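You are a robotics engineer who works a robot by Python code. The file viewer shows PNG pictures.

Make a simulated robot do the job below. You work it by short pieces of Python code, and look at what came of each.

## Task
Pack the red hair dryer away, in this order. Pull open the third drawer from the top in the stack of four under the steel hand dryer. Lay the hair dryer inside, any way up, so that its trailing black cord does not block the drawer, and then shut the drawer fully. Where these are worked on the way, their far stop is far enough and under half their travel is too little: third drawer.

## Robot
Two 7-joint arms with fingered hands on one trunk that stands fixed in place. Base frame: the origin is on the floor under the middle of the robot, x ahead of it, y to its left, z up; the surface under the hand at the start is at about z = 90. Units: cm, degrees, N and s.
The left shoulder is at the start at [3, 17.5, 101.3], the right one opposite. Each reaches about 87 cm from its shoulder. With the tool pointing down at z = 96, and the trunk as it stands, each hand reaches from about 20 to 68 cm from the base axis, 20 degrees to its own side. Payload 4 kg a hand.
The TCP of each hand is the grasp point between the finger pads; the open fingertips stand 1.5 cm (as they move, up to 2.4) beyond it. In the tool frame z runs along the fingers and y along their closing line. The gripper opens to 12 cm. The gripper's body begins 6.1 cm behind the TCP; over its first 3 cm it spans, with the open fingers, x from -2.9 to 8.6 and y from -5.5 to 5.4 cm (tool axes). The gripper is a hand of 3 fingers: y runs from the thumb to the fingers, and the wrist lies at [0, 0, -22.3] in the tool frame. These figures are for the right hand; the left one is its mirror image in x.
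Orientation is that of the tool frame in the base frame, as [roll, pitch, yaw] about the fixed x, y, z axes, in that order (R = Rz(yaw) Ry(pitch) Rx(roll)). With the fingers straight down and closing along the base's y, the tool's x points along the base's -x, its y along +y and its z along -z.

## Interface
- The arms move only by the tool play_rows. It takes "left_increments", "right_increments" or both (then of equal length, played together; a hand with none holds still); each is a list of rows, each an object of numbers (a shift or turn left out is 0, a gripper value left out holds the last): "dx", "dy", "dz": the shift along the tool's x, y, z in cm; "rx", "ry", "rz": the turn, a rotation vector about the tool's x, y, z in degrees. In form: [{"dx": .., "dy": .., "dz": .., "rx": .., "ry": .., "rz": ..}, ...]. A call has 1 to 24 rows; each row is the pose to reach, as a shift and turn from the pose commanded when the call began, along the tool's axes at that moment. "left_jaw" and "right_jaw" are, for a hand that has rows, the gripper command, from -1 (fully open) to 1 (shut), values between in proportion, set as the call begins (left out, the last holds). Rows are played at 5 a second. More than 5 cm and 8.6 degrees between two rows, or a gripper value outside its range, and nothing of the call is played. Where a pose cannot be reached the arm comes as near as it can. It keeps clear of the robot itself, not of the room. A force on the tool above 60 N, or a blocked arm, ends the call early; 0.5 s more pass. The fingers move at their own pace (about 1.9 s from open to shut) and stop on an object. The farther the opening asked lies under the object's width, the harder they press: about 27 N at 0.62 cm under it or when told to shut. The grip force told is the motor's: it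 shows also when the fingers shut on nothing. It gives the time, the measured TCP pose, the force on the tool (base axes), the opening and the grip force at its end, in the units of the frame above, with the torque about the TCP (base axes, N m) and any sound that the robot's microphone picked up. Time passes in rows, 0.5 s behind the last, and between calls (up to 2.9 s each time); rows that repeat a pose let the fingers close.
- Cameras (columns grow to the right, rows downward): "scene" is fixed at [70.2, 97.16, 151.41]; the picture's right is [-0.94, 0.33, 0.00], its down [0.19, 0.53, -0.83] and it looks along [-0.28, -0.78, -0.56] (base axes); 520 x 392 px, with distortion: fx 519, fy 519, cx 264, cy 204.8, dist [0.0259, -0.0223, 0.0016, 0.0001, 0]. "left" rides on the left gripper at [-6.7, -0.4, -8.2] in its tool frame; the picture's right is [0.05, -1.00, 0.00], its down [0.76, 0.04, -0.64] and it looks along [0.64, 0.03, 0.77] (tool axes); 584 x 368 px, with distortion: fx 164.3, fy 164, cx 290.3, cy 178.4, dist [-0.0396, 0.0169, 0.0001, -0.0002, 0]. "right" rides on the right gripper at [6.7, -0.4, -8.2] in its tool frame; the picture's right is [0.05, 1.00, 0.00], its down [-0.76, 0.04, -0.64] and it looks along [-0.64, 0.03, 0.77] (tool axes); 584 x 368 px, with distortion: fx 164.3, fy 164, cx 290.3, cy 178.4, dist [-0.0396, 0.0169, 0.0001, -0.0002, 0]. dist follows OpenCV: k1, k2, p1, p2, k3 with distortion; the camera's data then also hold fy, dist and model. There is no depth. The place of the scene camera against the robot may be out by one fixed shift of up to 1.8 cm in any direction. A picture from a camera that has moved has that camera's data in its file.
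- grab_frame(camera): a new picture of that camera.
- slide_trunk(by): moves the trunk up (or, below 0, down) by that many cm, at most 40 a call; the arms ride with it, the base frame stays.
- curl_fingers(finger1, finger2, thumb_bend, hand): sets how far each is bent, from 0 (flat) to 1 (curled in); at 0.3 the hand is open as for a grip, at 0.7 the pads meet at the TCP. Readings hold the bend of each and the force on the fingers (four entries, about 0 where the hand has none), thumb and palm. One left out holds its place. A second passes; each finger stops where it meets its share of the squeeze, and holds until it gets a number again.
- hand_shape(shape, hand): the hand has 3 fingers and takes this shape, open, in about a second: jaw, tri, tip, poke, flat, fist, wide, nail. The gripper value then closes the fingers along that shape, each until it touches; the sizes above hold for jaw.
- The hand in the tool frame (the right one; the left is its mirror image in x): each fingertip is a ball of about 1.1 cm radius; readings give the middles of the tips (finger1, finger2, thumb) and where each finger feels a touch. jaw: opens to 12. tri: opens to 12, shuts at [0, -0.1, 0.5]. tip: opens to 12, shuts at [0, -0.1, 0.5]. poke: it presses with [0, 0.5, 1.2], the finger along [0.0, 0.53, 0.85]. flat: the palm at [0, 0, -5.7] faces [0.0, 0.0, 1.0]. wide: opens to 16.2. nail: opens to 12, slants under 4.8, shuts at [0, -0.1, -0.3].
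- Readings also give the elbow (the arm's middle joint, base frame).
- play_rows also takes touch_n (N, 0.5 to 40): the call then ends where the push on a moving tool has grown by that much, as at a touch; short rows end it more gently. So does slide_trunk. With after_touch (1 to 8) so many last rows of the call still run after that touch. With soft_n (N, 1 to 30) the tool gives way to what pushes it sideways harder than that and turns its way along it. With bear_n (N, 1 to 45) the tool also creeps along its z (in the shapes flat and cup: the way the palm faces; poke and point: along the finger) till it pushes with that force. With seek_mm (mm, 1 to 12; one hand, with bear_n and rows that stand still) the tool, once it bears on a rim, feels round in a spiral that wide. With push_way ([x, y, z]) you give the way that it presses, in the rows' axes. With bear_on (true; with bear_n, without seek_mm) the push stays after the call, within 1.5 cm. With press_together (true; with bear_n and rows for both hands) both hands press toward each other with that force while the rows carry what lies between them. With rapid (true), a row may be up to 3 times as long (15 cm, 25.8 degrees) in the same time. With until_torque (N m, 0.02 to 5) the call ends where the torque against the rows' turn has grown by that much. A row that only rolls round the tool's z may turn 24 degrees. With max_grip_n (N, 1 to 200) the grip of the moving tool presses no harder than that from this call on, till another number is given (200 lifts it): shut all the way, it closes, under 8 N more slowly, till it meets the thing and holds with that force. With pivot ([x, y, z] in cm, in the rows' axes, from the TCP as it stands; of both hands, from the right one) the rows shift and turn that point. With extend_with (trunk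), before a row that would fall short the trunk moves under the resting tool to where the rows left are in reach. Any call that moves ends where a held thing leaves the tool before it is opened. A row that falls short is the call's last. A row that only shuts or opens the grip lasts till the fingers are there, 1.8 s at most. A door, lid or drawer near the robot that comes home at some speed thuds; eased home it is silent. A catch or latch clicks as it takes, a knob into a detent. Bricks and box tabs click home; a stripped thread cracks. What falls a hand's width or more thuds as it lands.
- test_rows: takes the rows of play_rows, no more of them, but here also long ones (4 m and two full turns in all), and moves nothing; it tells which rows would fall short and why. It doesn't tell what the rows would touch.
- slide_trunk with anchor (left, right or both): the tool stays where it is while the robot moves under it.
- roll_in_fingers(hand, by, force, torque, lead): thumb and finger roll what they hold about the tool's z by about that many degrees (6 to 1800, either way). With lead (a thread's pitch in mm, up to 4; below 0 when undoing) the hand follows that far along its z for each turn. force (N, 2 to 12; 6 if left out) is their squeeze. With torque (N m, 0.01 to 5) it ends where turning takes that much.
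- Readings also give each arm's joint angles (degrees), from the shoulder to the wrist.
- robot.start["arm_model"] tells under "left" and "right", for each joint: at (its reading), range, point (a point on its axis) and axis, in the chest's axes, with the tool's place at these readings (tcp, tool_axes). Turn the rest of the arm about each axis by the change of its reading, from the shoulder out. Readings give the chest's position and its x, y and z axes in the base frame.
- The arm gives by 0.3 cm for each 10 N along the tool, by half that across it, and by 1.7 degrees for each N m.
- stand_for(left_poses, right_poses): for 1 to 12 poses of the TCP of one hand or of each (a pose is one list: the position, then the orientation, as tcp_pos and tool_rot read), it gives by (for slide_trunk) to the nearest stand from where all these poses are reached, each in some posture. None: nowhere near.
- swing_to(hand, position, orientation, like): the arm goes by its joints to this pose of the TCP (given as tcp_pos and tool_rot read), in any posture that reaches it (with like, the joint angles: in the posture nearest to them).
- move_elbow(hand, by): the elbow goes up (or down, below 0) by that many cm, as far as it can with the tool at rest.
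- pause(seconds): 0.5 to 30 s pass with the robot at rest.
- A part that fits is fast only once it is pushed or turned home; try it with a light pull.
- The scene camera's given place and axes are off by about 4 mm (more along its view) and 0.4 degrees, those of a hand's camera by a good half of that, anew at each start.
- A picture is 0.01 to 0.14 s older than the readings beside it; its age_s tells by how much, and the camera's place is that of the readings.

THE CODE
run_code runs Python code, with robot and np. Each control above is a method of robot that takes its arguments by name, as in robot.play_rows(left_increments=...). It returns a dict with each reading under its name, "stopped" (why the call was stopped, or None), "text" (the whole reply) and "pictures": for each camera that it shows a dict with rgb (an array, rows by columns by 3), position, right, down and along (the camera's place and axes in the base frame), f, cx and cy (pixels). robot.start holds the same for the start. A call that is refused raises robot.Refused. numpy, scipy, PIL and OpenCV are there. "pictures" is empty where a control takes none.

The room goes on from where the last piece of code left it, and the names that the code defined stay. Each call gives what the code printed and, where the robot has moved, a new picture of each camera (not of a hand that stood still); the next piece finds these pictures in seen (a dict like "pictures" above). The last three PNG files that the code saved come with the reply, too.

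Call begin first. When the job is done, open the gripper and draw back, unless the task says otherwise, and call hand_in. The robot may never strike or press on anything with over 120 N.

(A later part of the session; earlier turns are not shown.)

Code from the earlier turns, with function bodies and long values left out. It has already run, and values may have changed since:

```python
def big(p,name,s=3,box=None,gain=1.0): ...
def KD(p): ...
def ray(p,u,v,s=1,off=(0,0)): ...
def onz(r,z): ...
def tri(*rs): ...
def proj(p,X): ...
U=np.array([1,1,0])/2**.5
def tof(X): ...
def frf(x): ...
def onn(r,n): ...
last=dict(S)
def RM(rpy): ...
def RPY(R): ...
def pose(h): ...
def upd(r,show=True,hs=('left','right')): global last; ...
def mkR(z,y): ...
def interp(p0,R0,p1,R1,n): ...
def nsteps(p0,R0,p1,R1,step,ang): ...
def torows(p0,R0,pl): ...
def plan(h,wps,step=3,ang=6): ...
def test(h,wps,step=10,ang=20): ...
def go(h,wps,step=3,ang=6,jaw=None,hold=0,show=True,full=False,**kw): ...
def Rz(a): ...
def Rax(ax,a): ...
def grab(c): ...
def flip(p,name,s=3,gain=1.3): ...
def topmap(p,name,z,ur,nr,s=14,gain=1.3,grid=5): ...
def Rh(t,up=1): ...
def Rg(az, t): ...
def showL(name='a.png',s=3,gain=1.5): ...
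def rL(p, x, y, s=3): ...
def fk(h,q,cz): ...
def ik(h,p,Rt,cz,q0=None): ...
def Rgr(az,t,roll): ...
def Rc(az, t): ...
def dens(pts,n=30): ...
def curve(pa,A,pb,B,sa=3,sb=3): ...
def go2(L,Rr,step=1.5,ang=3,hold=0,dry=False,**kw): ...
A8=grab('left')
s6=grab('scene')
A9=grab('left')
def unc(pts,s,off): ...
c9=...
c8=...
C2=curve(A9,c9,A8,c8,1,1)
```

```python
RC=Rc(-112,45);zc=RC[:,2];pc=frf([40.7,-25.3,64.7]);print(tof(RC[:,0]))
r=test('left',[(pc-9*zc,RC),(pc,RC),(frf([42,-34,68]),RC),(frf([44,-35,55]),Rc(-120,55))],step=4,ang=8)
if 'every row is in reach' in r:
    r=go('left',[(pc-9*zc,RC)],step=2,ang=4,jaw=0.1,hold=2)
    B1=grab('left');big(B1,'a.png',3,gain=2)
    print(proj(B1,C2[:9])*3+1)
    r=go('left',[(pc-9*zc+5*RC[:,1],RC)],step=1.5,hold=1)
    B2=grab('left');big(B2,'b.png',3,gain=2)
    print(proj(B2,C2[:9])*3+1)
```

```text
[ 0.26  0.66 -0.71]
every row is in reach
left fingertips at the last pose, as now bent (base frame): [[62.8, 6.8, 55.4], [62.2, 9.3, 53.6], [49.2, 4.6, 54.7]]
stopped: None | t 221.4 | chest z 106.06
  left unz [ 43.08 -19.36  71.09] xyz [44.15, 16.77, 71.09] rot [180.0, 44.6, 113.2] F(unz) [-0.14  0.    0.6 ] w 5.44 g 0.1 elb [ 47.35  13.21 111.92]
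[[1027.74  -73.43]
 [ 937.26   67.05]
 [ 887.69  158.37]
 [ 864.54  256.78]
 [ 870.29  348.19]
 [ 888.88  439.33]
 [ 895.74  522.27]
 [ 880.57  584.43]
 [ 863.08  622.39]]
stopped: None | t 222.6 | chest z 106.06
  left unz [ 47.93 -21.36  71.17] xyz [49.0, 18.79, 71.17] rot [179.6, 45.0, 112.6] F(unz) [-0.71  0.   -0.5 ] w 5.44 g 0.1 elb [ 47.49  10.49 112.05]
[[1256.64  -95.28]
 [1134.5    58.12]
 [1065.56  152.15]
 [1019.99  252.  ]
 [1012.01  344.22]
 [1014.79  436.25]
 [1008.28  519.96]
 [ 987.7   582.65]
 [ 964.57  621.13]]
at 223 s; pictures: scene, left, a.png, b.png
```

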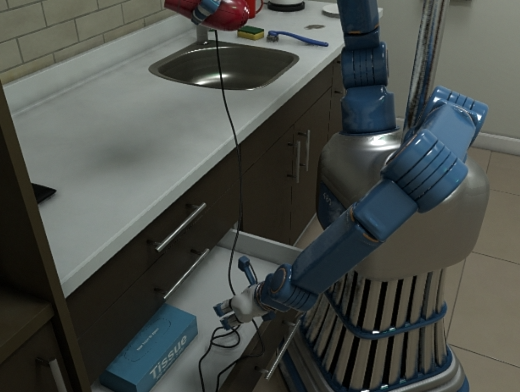

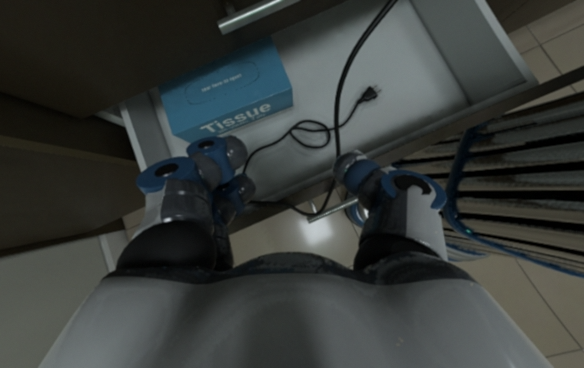

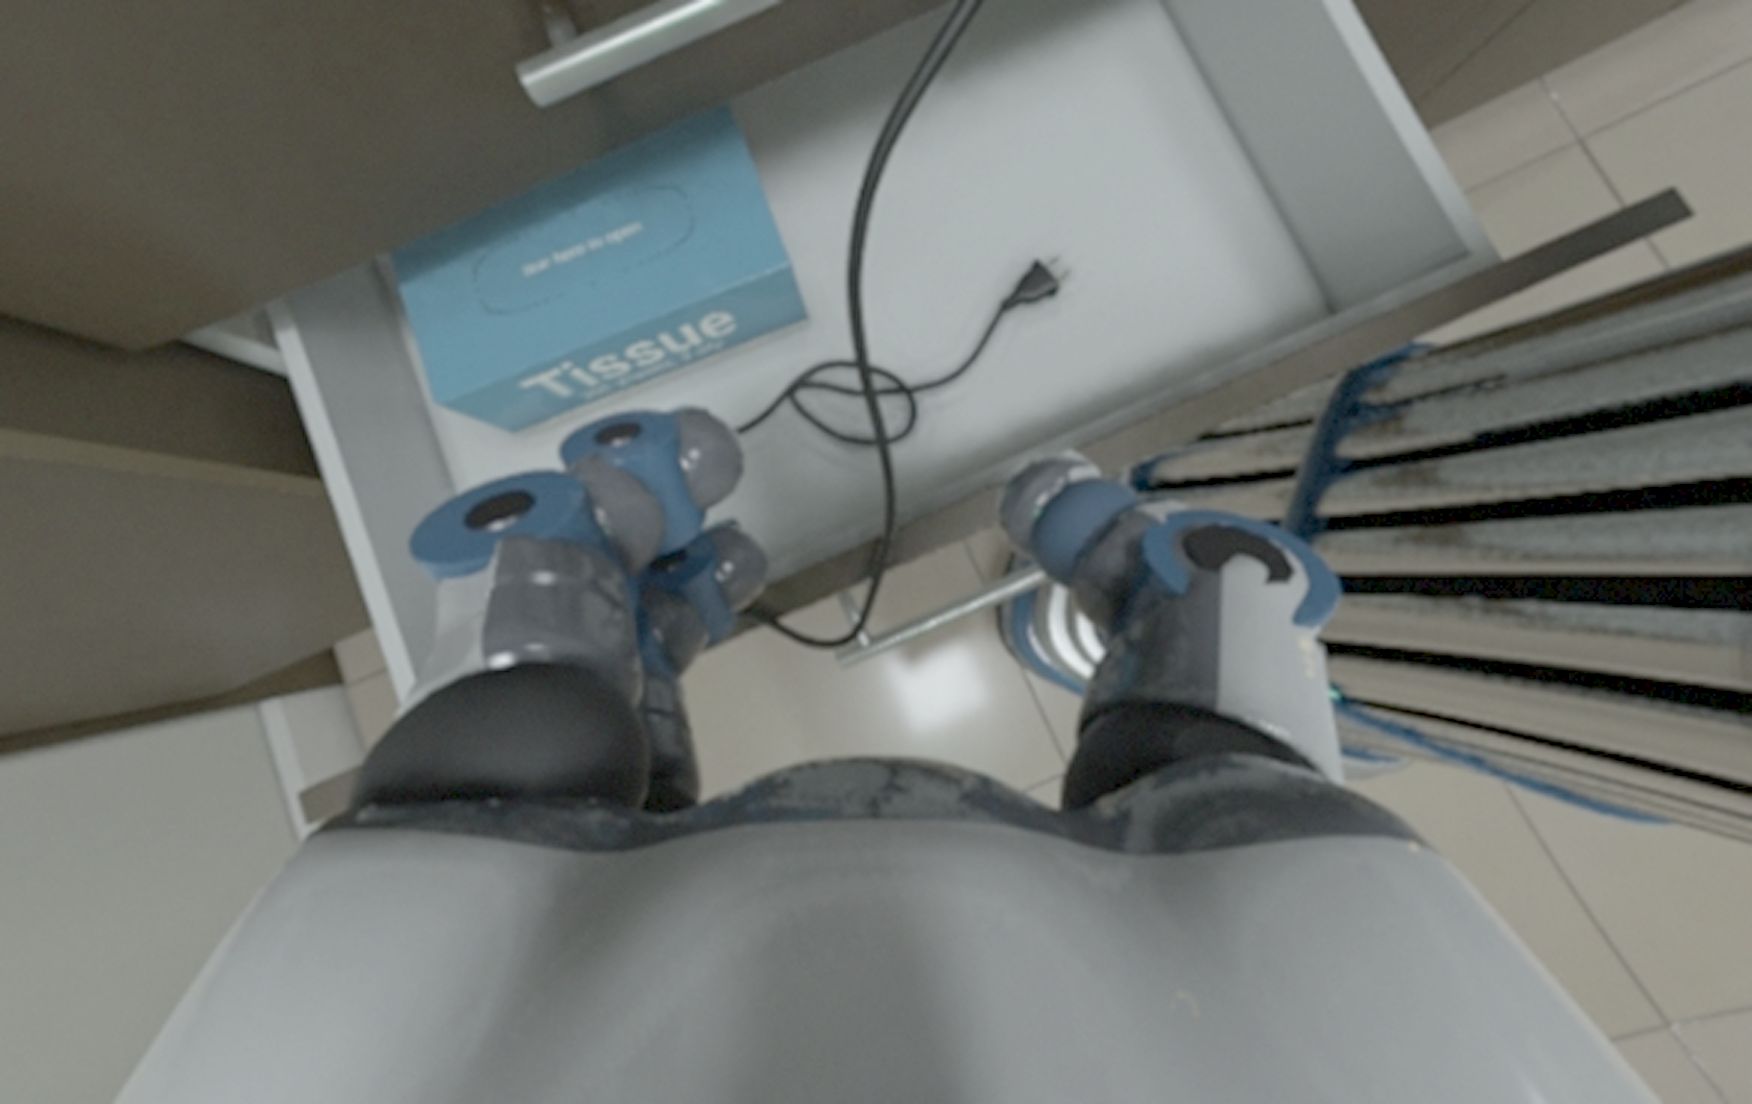

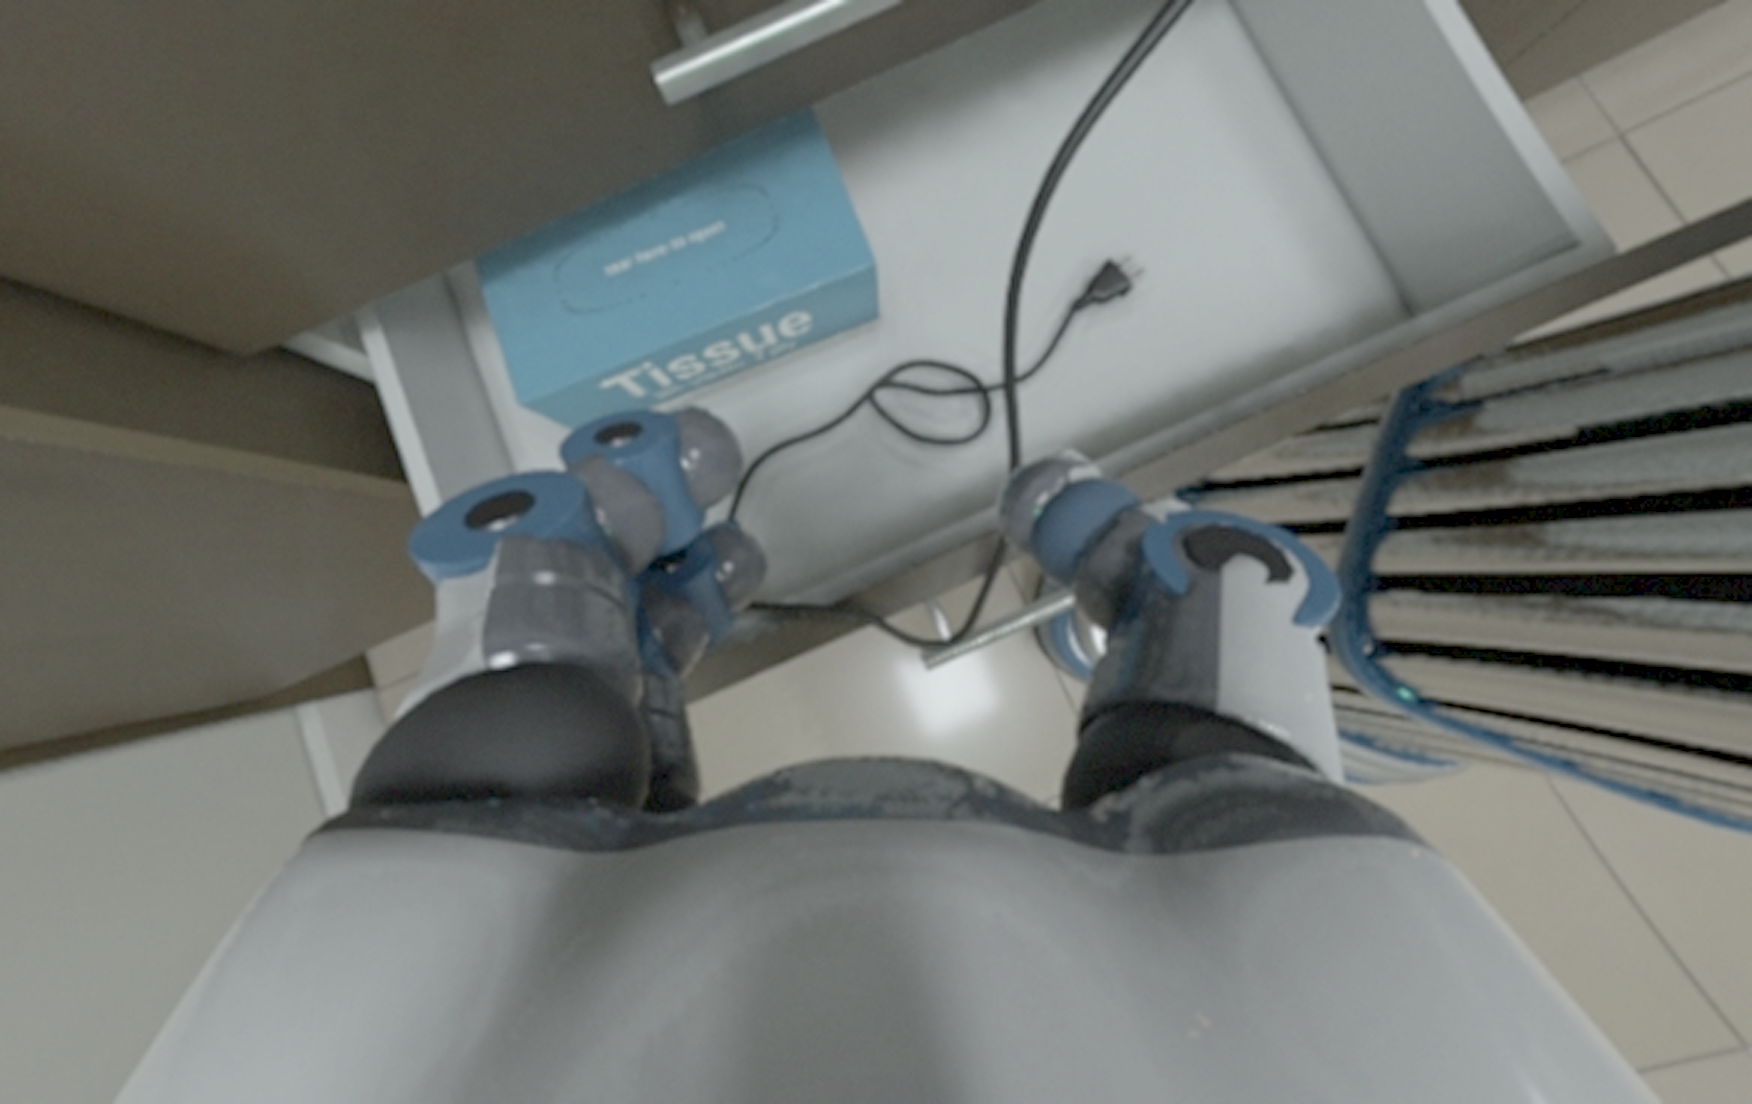

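```python
b1=[(880,160),(857,255),(860,345),(880,430),(890,500),(878,580),(860,628)]
b2=[(1175,10),(1110,90),(1055,170),(1020,255),(1008,340),(1013,440),(1012,500),(990,585),(958,635)]
C3=curve(B1,b1,B2,b2)
pc=0.6*C3[2]+0.4*C3[3];print(tof(pc),tof(C3[3]-C3[2])/np.linalg.norm(C3[3]-C3[2]))
r=go('left',[(pc-7*zc,RC),(pc-0.3*zc,RC)],step=1,hold=2)
B3=grab('left');big(B3,'a.png',5,(170,40,420,270),gain=2)
```

```text
(880, 160) [ 39.   -28.36  69.69] 0.01
(857, 255) [ 40.24 -27.37  67.87] 0.01
(860, 345) [ 41.02 -25.7   65.87] 0.02
(880, 430) [ 41.38 -23.4   63.58] 0.0
(890, 500) [ 42.02 -21.07  61.7 ] 0.03
(878, 580) [ 43.85 -18.29  59.83] 0.06
(860, 628) [ 45.66 -16.56  57.49] 0.0
[ 41.16 -24.78  64.96] [ 0.11  0.7  -0.7 ]
stopped: None | t 225.7 | chest z 106.06
  left unz [ 41.02 -24.46  65.04] xyz [46.3, 11.71, 65.04] rot [-179.9, 45.4, 113.1] F(unz) [0.   0.99 0.2 ] w 5.44 g 0.1 elb [ 48.08   9.8  104.92]
at 226 s; pictures: scene, left, a.png
```

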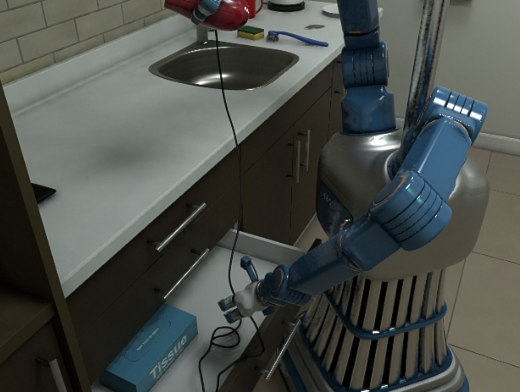

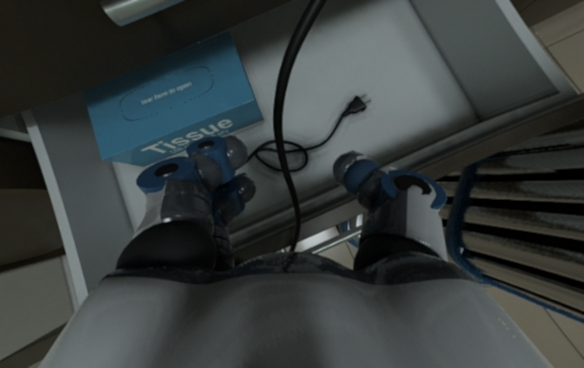

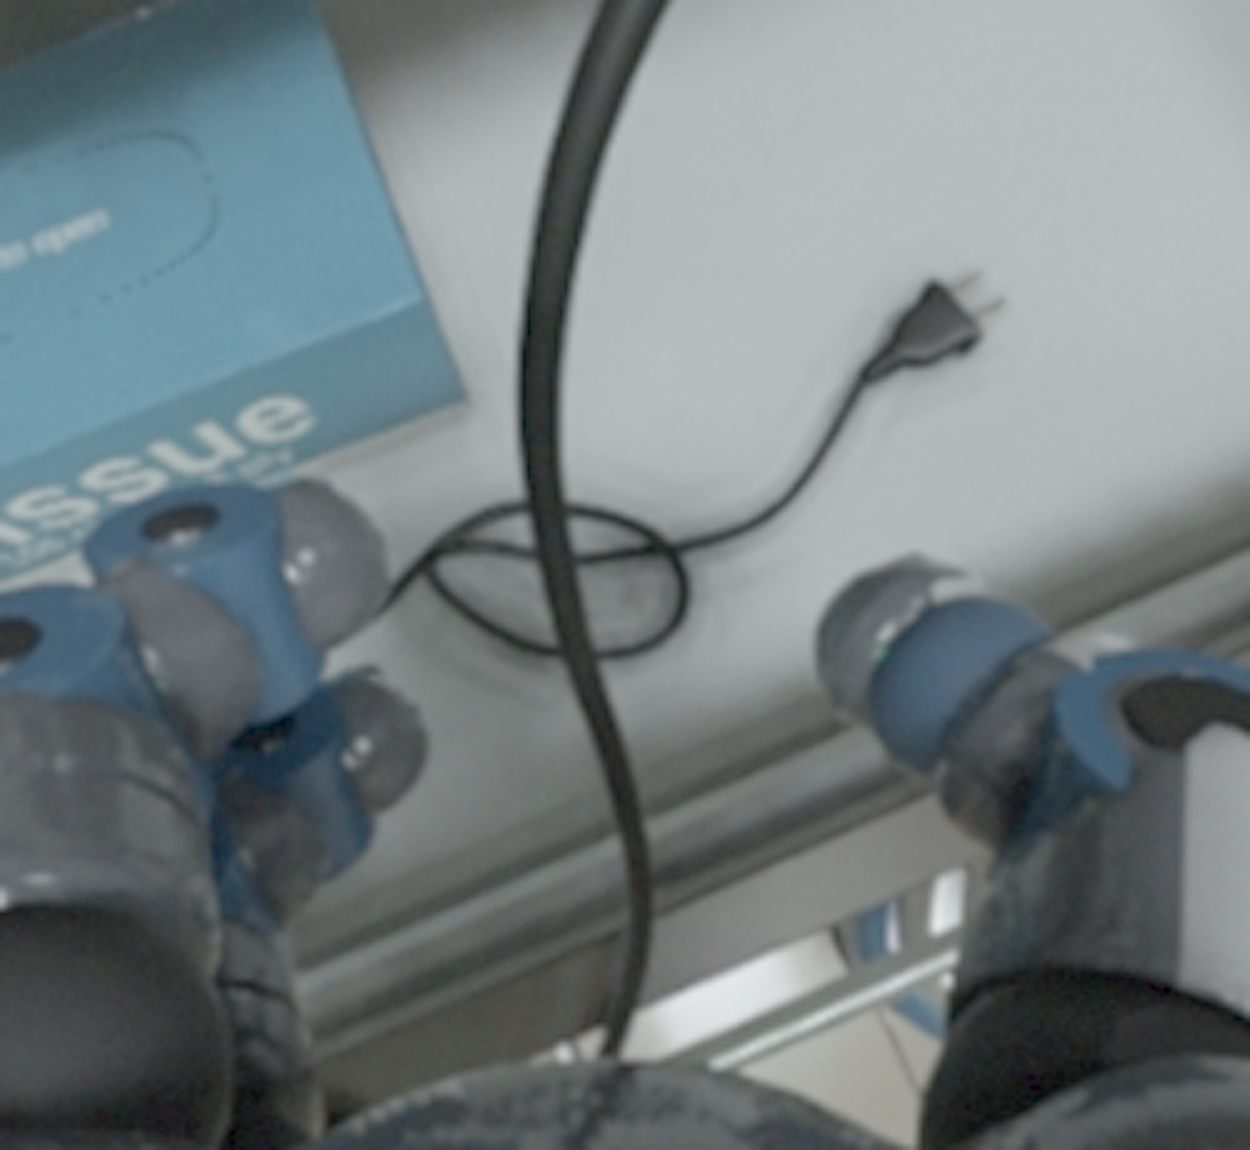

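```python
r=go('left',[(pc-0.25*zc,RC)],jaw=1,hold=13,max_grip_n=12)
r=go('left',[(frf([41,-27,68.5]),RC),(frf([42,-34,68]),Rc(-120,45))],step=0.8,ang=2,hold=2)
B3=grab('left');big(B3,'a.png',3,gain=2)
big(grab('scene'),'b.png',5,(100,170,380,392),gain=1.7)
```

```text
stopped: None | t 229.0 | chest z 106.06
  left unz [ 41.22 -24.64  65.12] xyz [46.57, 11.72, 65.12] rot [-179.8, 44.6, 113.0] F(unz) [-0.    0.14 -0.3 ] w 0.0 g 10.7 elb [ 47.89   9.07 105.19]
stopped: None | t 232.6 | chest z 106.06
  left unz [ 41.97 -33.96  68.11] xyz [53.69, 5.66, 68.11] rot [179.9, 45.5, 105.0] F(unz) [-1.2   0.64  0.5 ] w 0.0 g 11.7 elb [ 46.    -0.97 107.68]
at 233 s; pictures: scene, left, a.png, b.png
```

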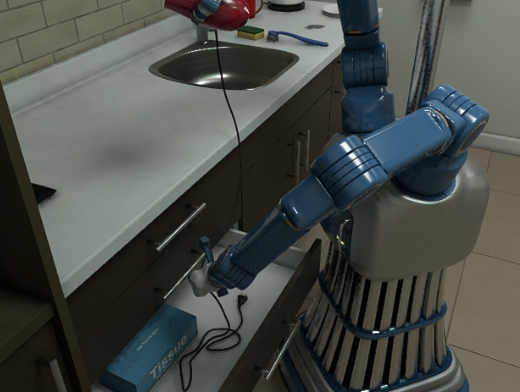

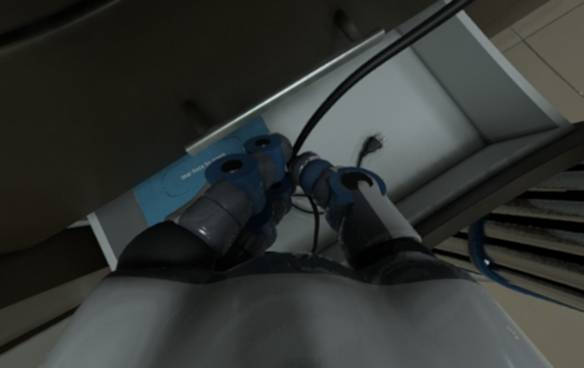

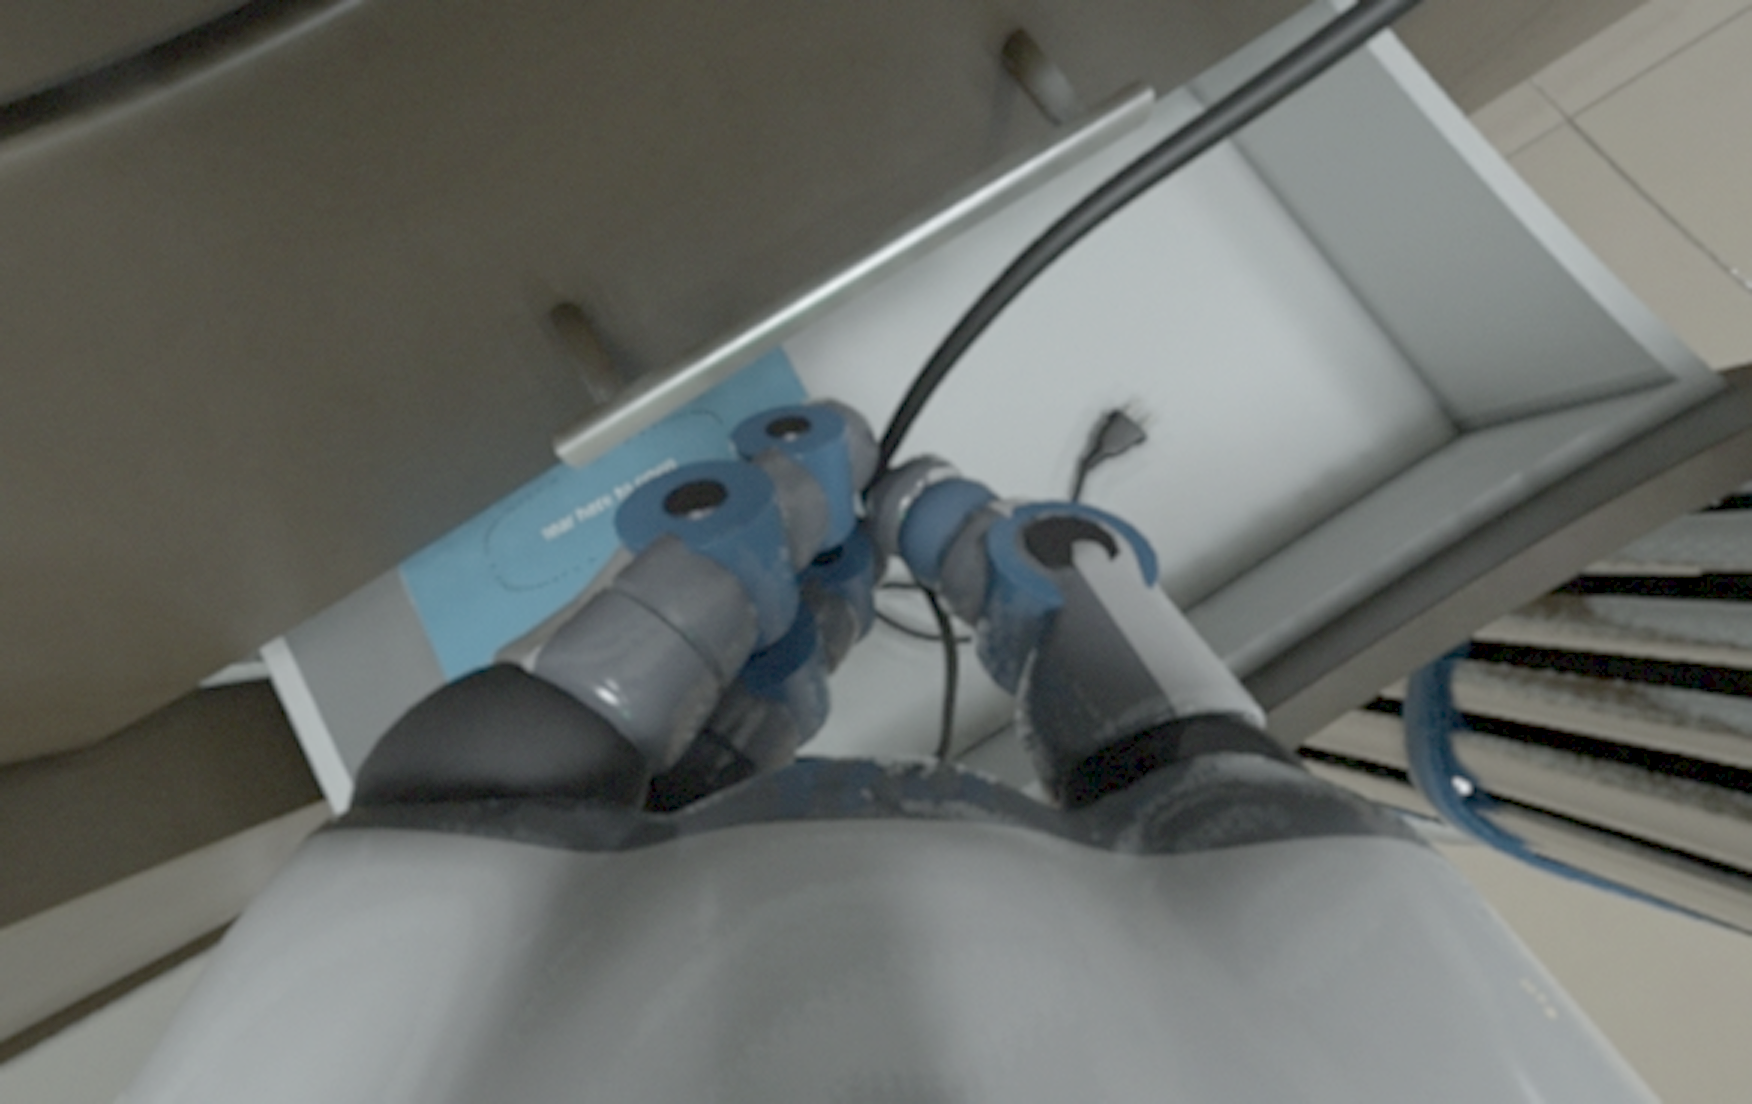

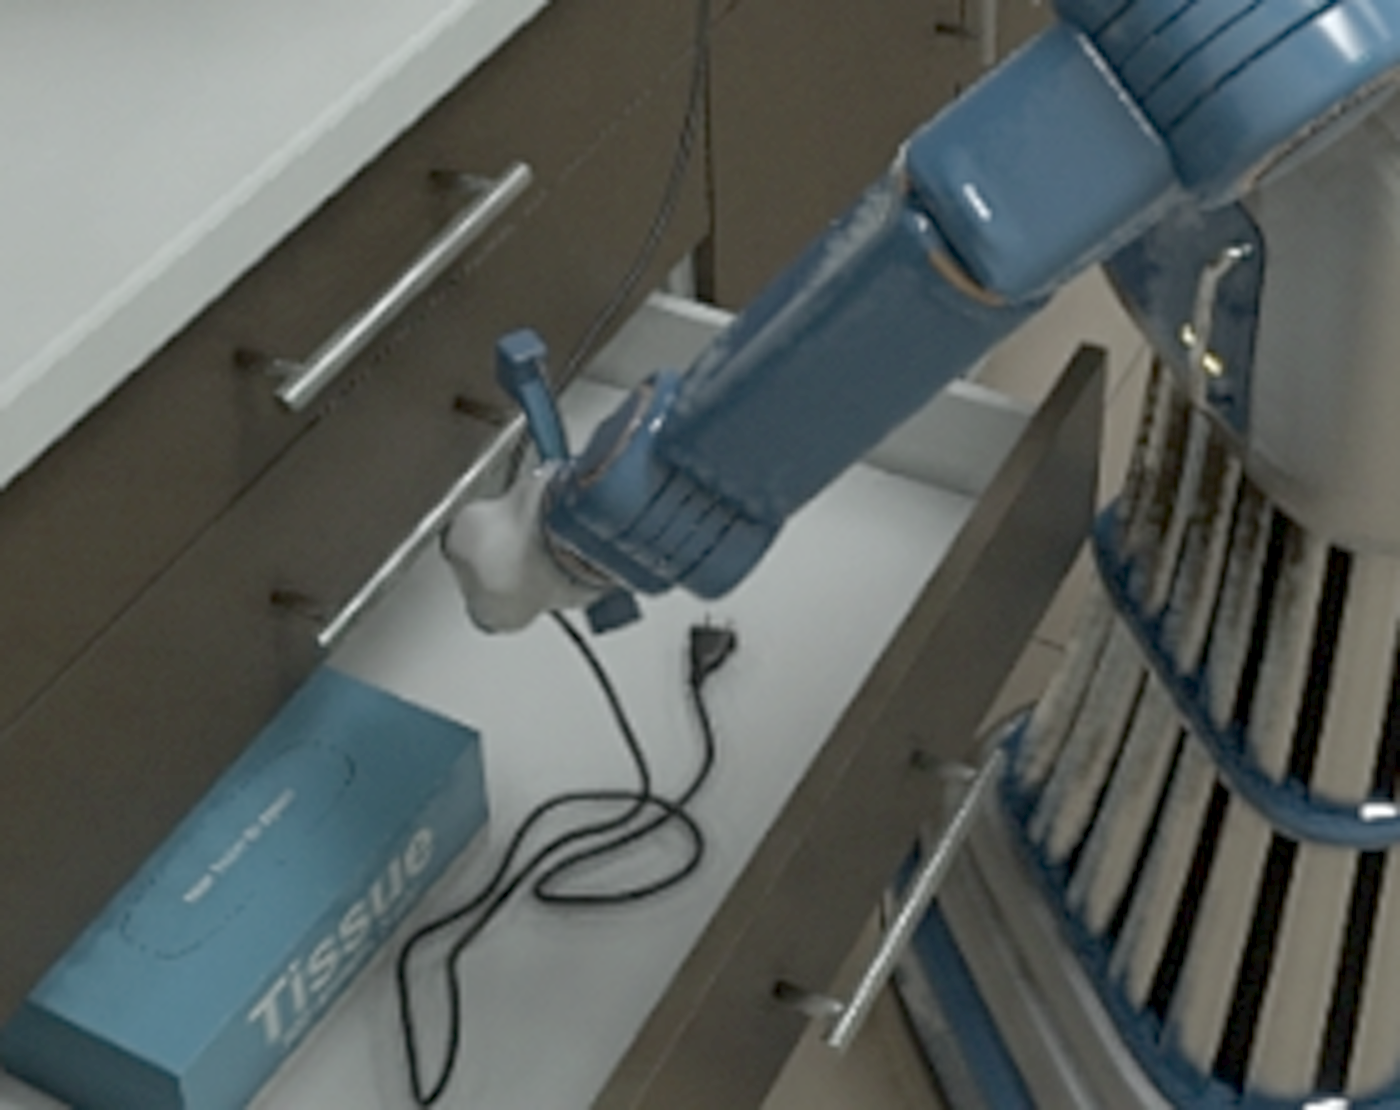

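```python
r=go2((frf([43,-33,52]),Rc(-125,58)),(frf([34,-29,111]),Rg(-57,28)),step=0.8,ang=2)
upd(robot.pause(seconds=0.6),False)
big(grab('scene'),'b.png',3,gain=1.6);print(last['right_joint angles'])
```

```text
stopped: None | t 238.0 | chest z 106.06
  left unz [ 43.01 -32.92  51.92] xyz [53.69, 7.14, 51.92] rot [-179.9, 31.4, 99.7] F(unz) [ 0.21  0.07 -0.3 ] w 0.0 g 12.1 elb [40.72 -8.03 95.92]
  right unz [ 34.06 -28.91 111.04] xyz [44.53, 3.64, 111.04] rot [-179.4, -27.9, -12.1] F(unz) [ 0.42 -0.57 -3.4 ] w 5.19 g 27.3 elb [ -1.99 -19.9  137.96]
[-56.4, 23.0, -15.8, 101.8, -37.5, 56.4, 160.3]
at 239 s; pictures: scene, right, left, b.png
```

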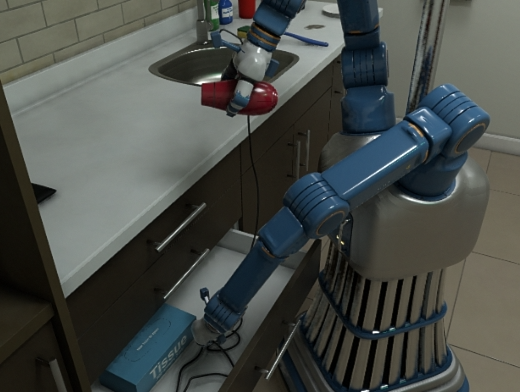

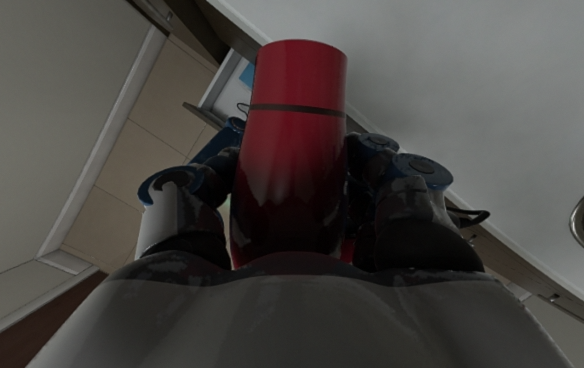

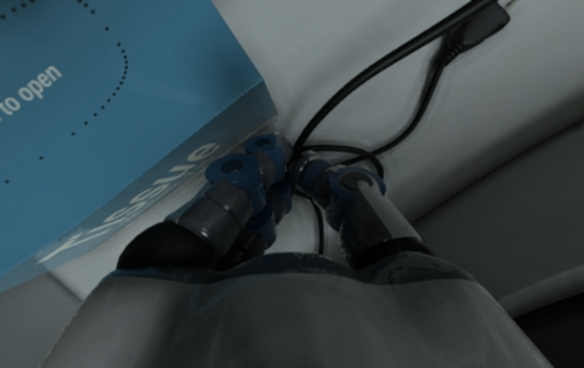

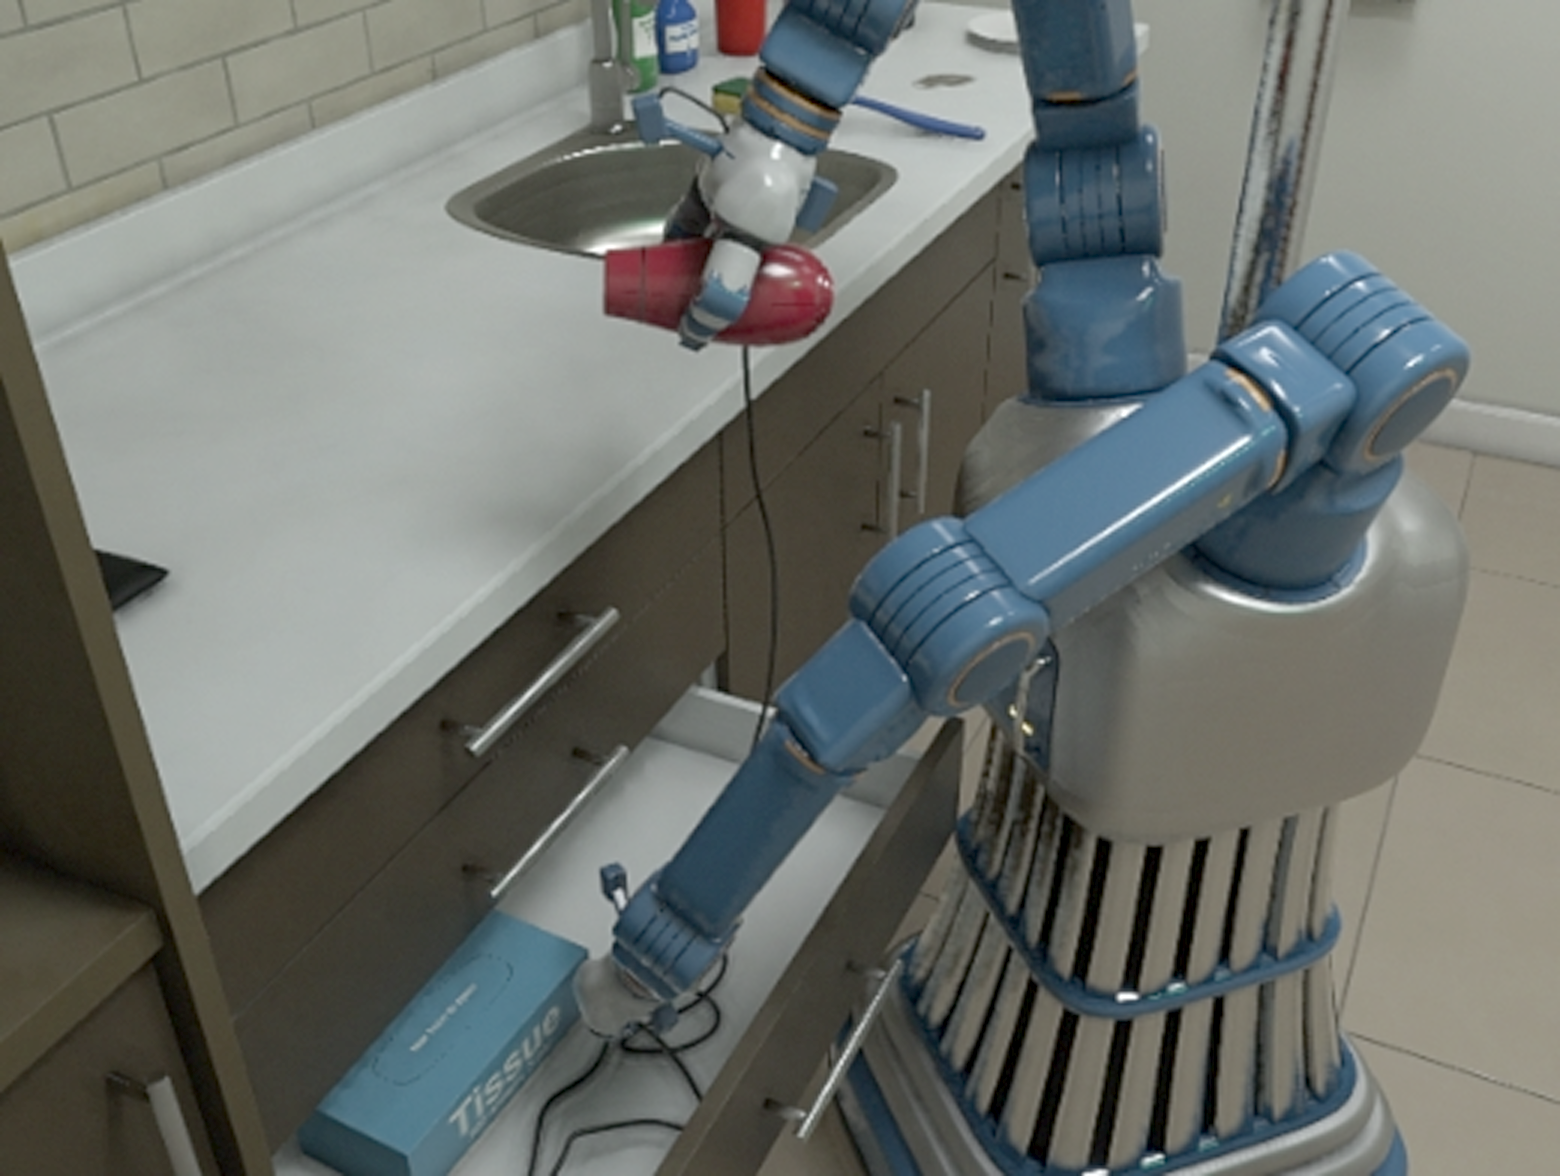

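```python
r=go('right',[(frf([32,-30,96]),Rg(-55,25))],step=0.8,ang=2)
RL=pose('left')[1]
r=go('left',[(None,RL)],jaw=0.5,hold=7)
r=go('left',[(pose('left')[0]-12*RL[:,2]+2*U,RL)],step=1.2)
A7=grab('left');big(A7,'a.png',3,gain=1.7)
r=go('left',[(frf([54,-12,76]),Rc(-135,40)),(frf([50,0,86]),Rc(-125,25))],step=2,ang=4,jaw=-0.9)
A8=grab('left');big(A8,'c.png',4,(110,0,480,280),gain=1.8)
big(grab('scene'),'b.png',4,(80,100,400,392),gain=1.6)
```

```text
stopped: None | t 243.1 | chest z 106.03
  right unz [ 31.94 -30.09  95.93] xyz [43.86, 1.31, 95.93] rot [179.6, -24.9, -10.0] F(unz) [ 0.14 -0.85 -4.1 ] w 5.15 g 27.3 elb [  3.87 -17.56 136.28]
stopped: None | t 245.7 | chest z 106.03
  left unz [ 43.01 -32.91  51.93] xyz [53.68, 7.14, 51.93] rot [-179.8, 31.5, 99.7] F(unz) [-0.21  0.49  0.2 ] w 2.93 g 0.0 elb [40.6  -7.86 96.6 ]
stopped: None | t 248.4 | chest z 106.03
  left unz [ 48.79 -27.8   62.18] xyz [54.16, 14.84, 62.18] rot [-179.7, 31.5, 99.7] F(unz) [-1.13 -0.28  0.6 ] w 2.93 g 0.0 elb [ 44.85  -3.57 106.13]
stopped: None | t 252.9 | chest z 105.89
  left unz [49.84 -0.04 85.91] xyz [35.27, 35.21, 85.91] rot [179.4, 65.3, 99.6] F(unz) [-0.42 -0.14  0.6 ] w 11.33 g 0.0 elb [ 42.91  20.55 119.99]
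at 253 s; pictures: scene, right, left, a.png, c.png, b.png
```

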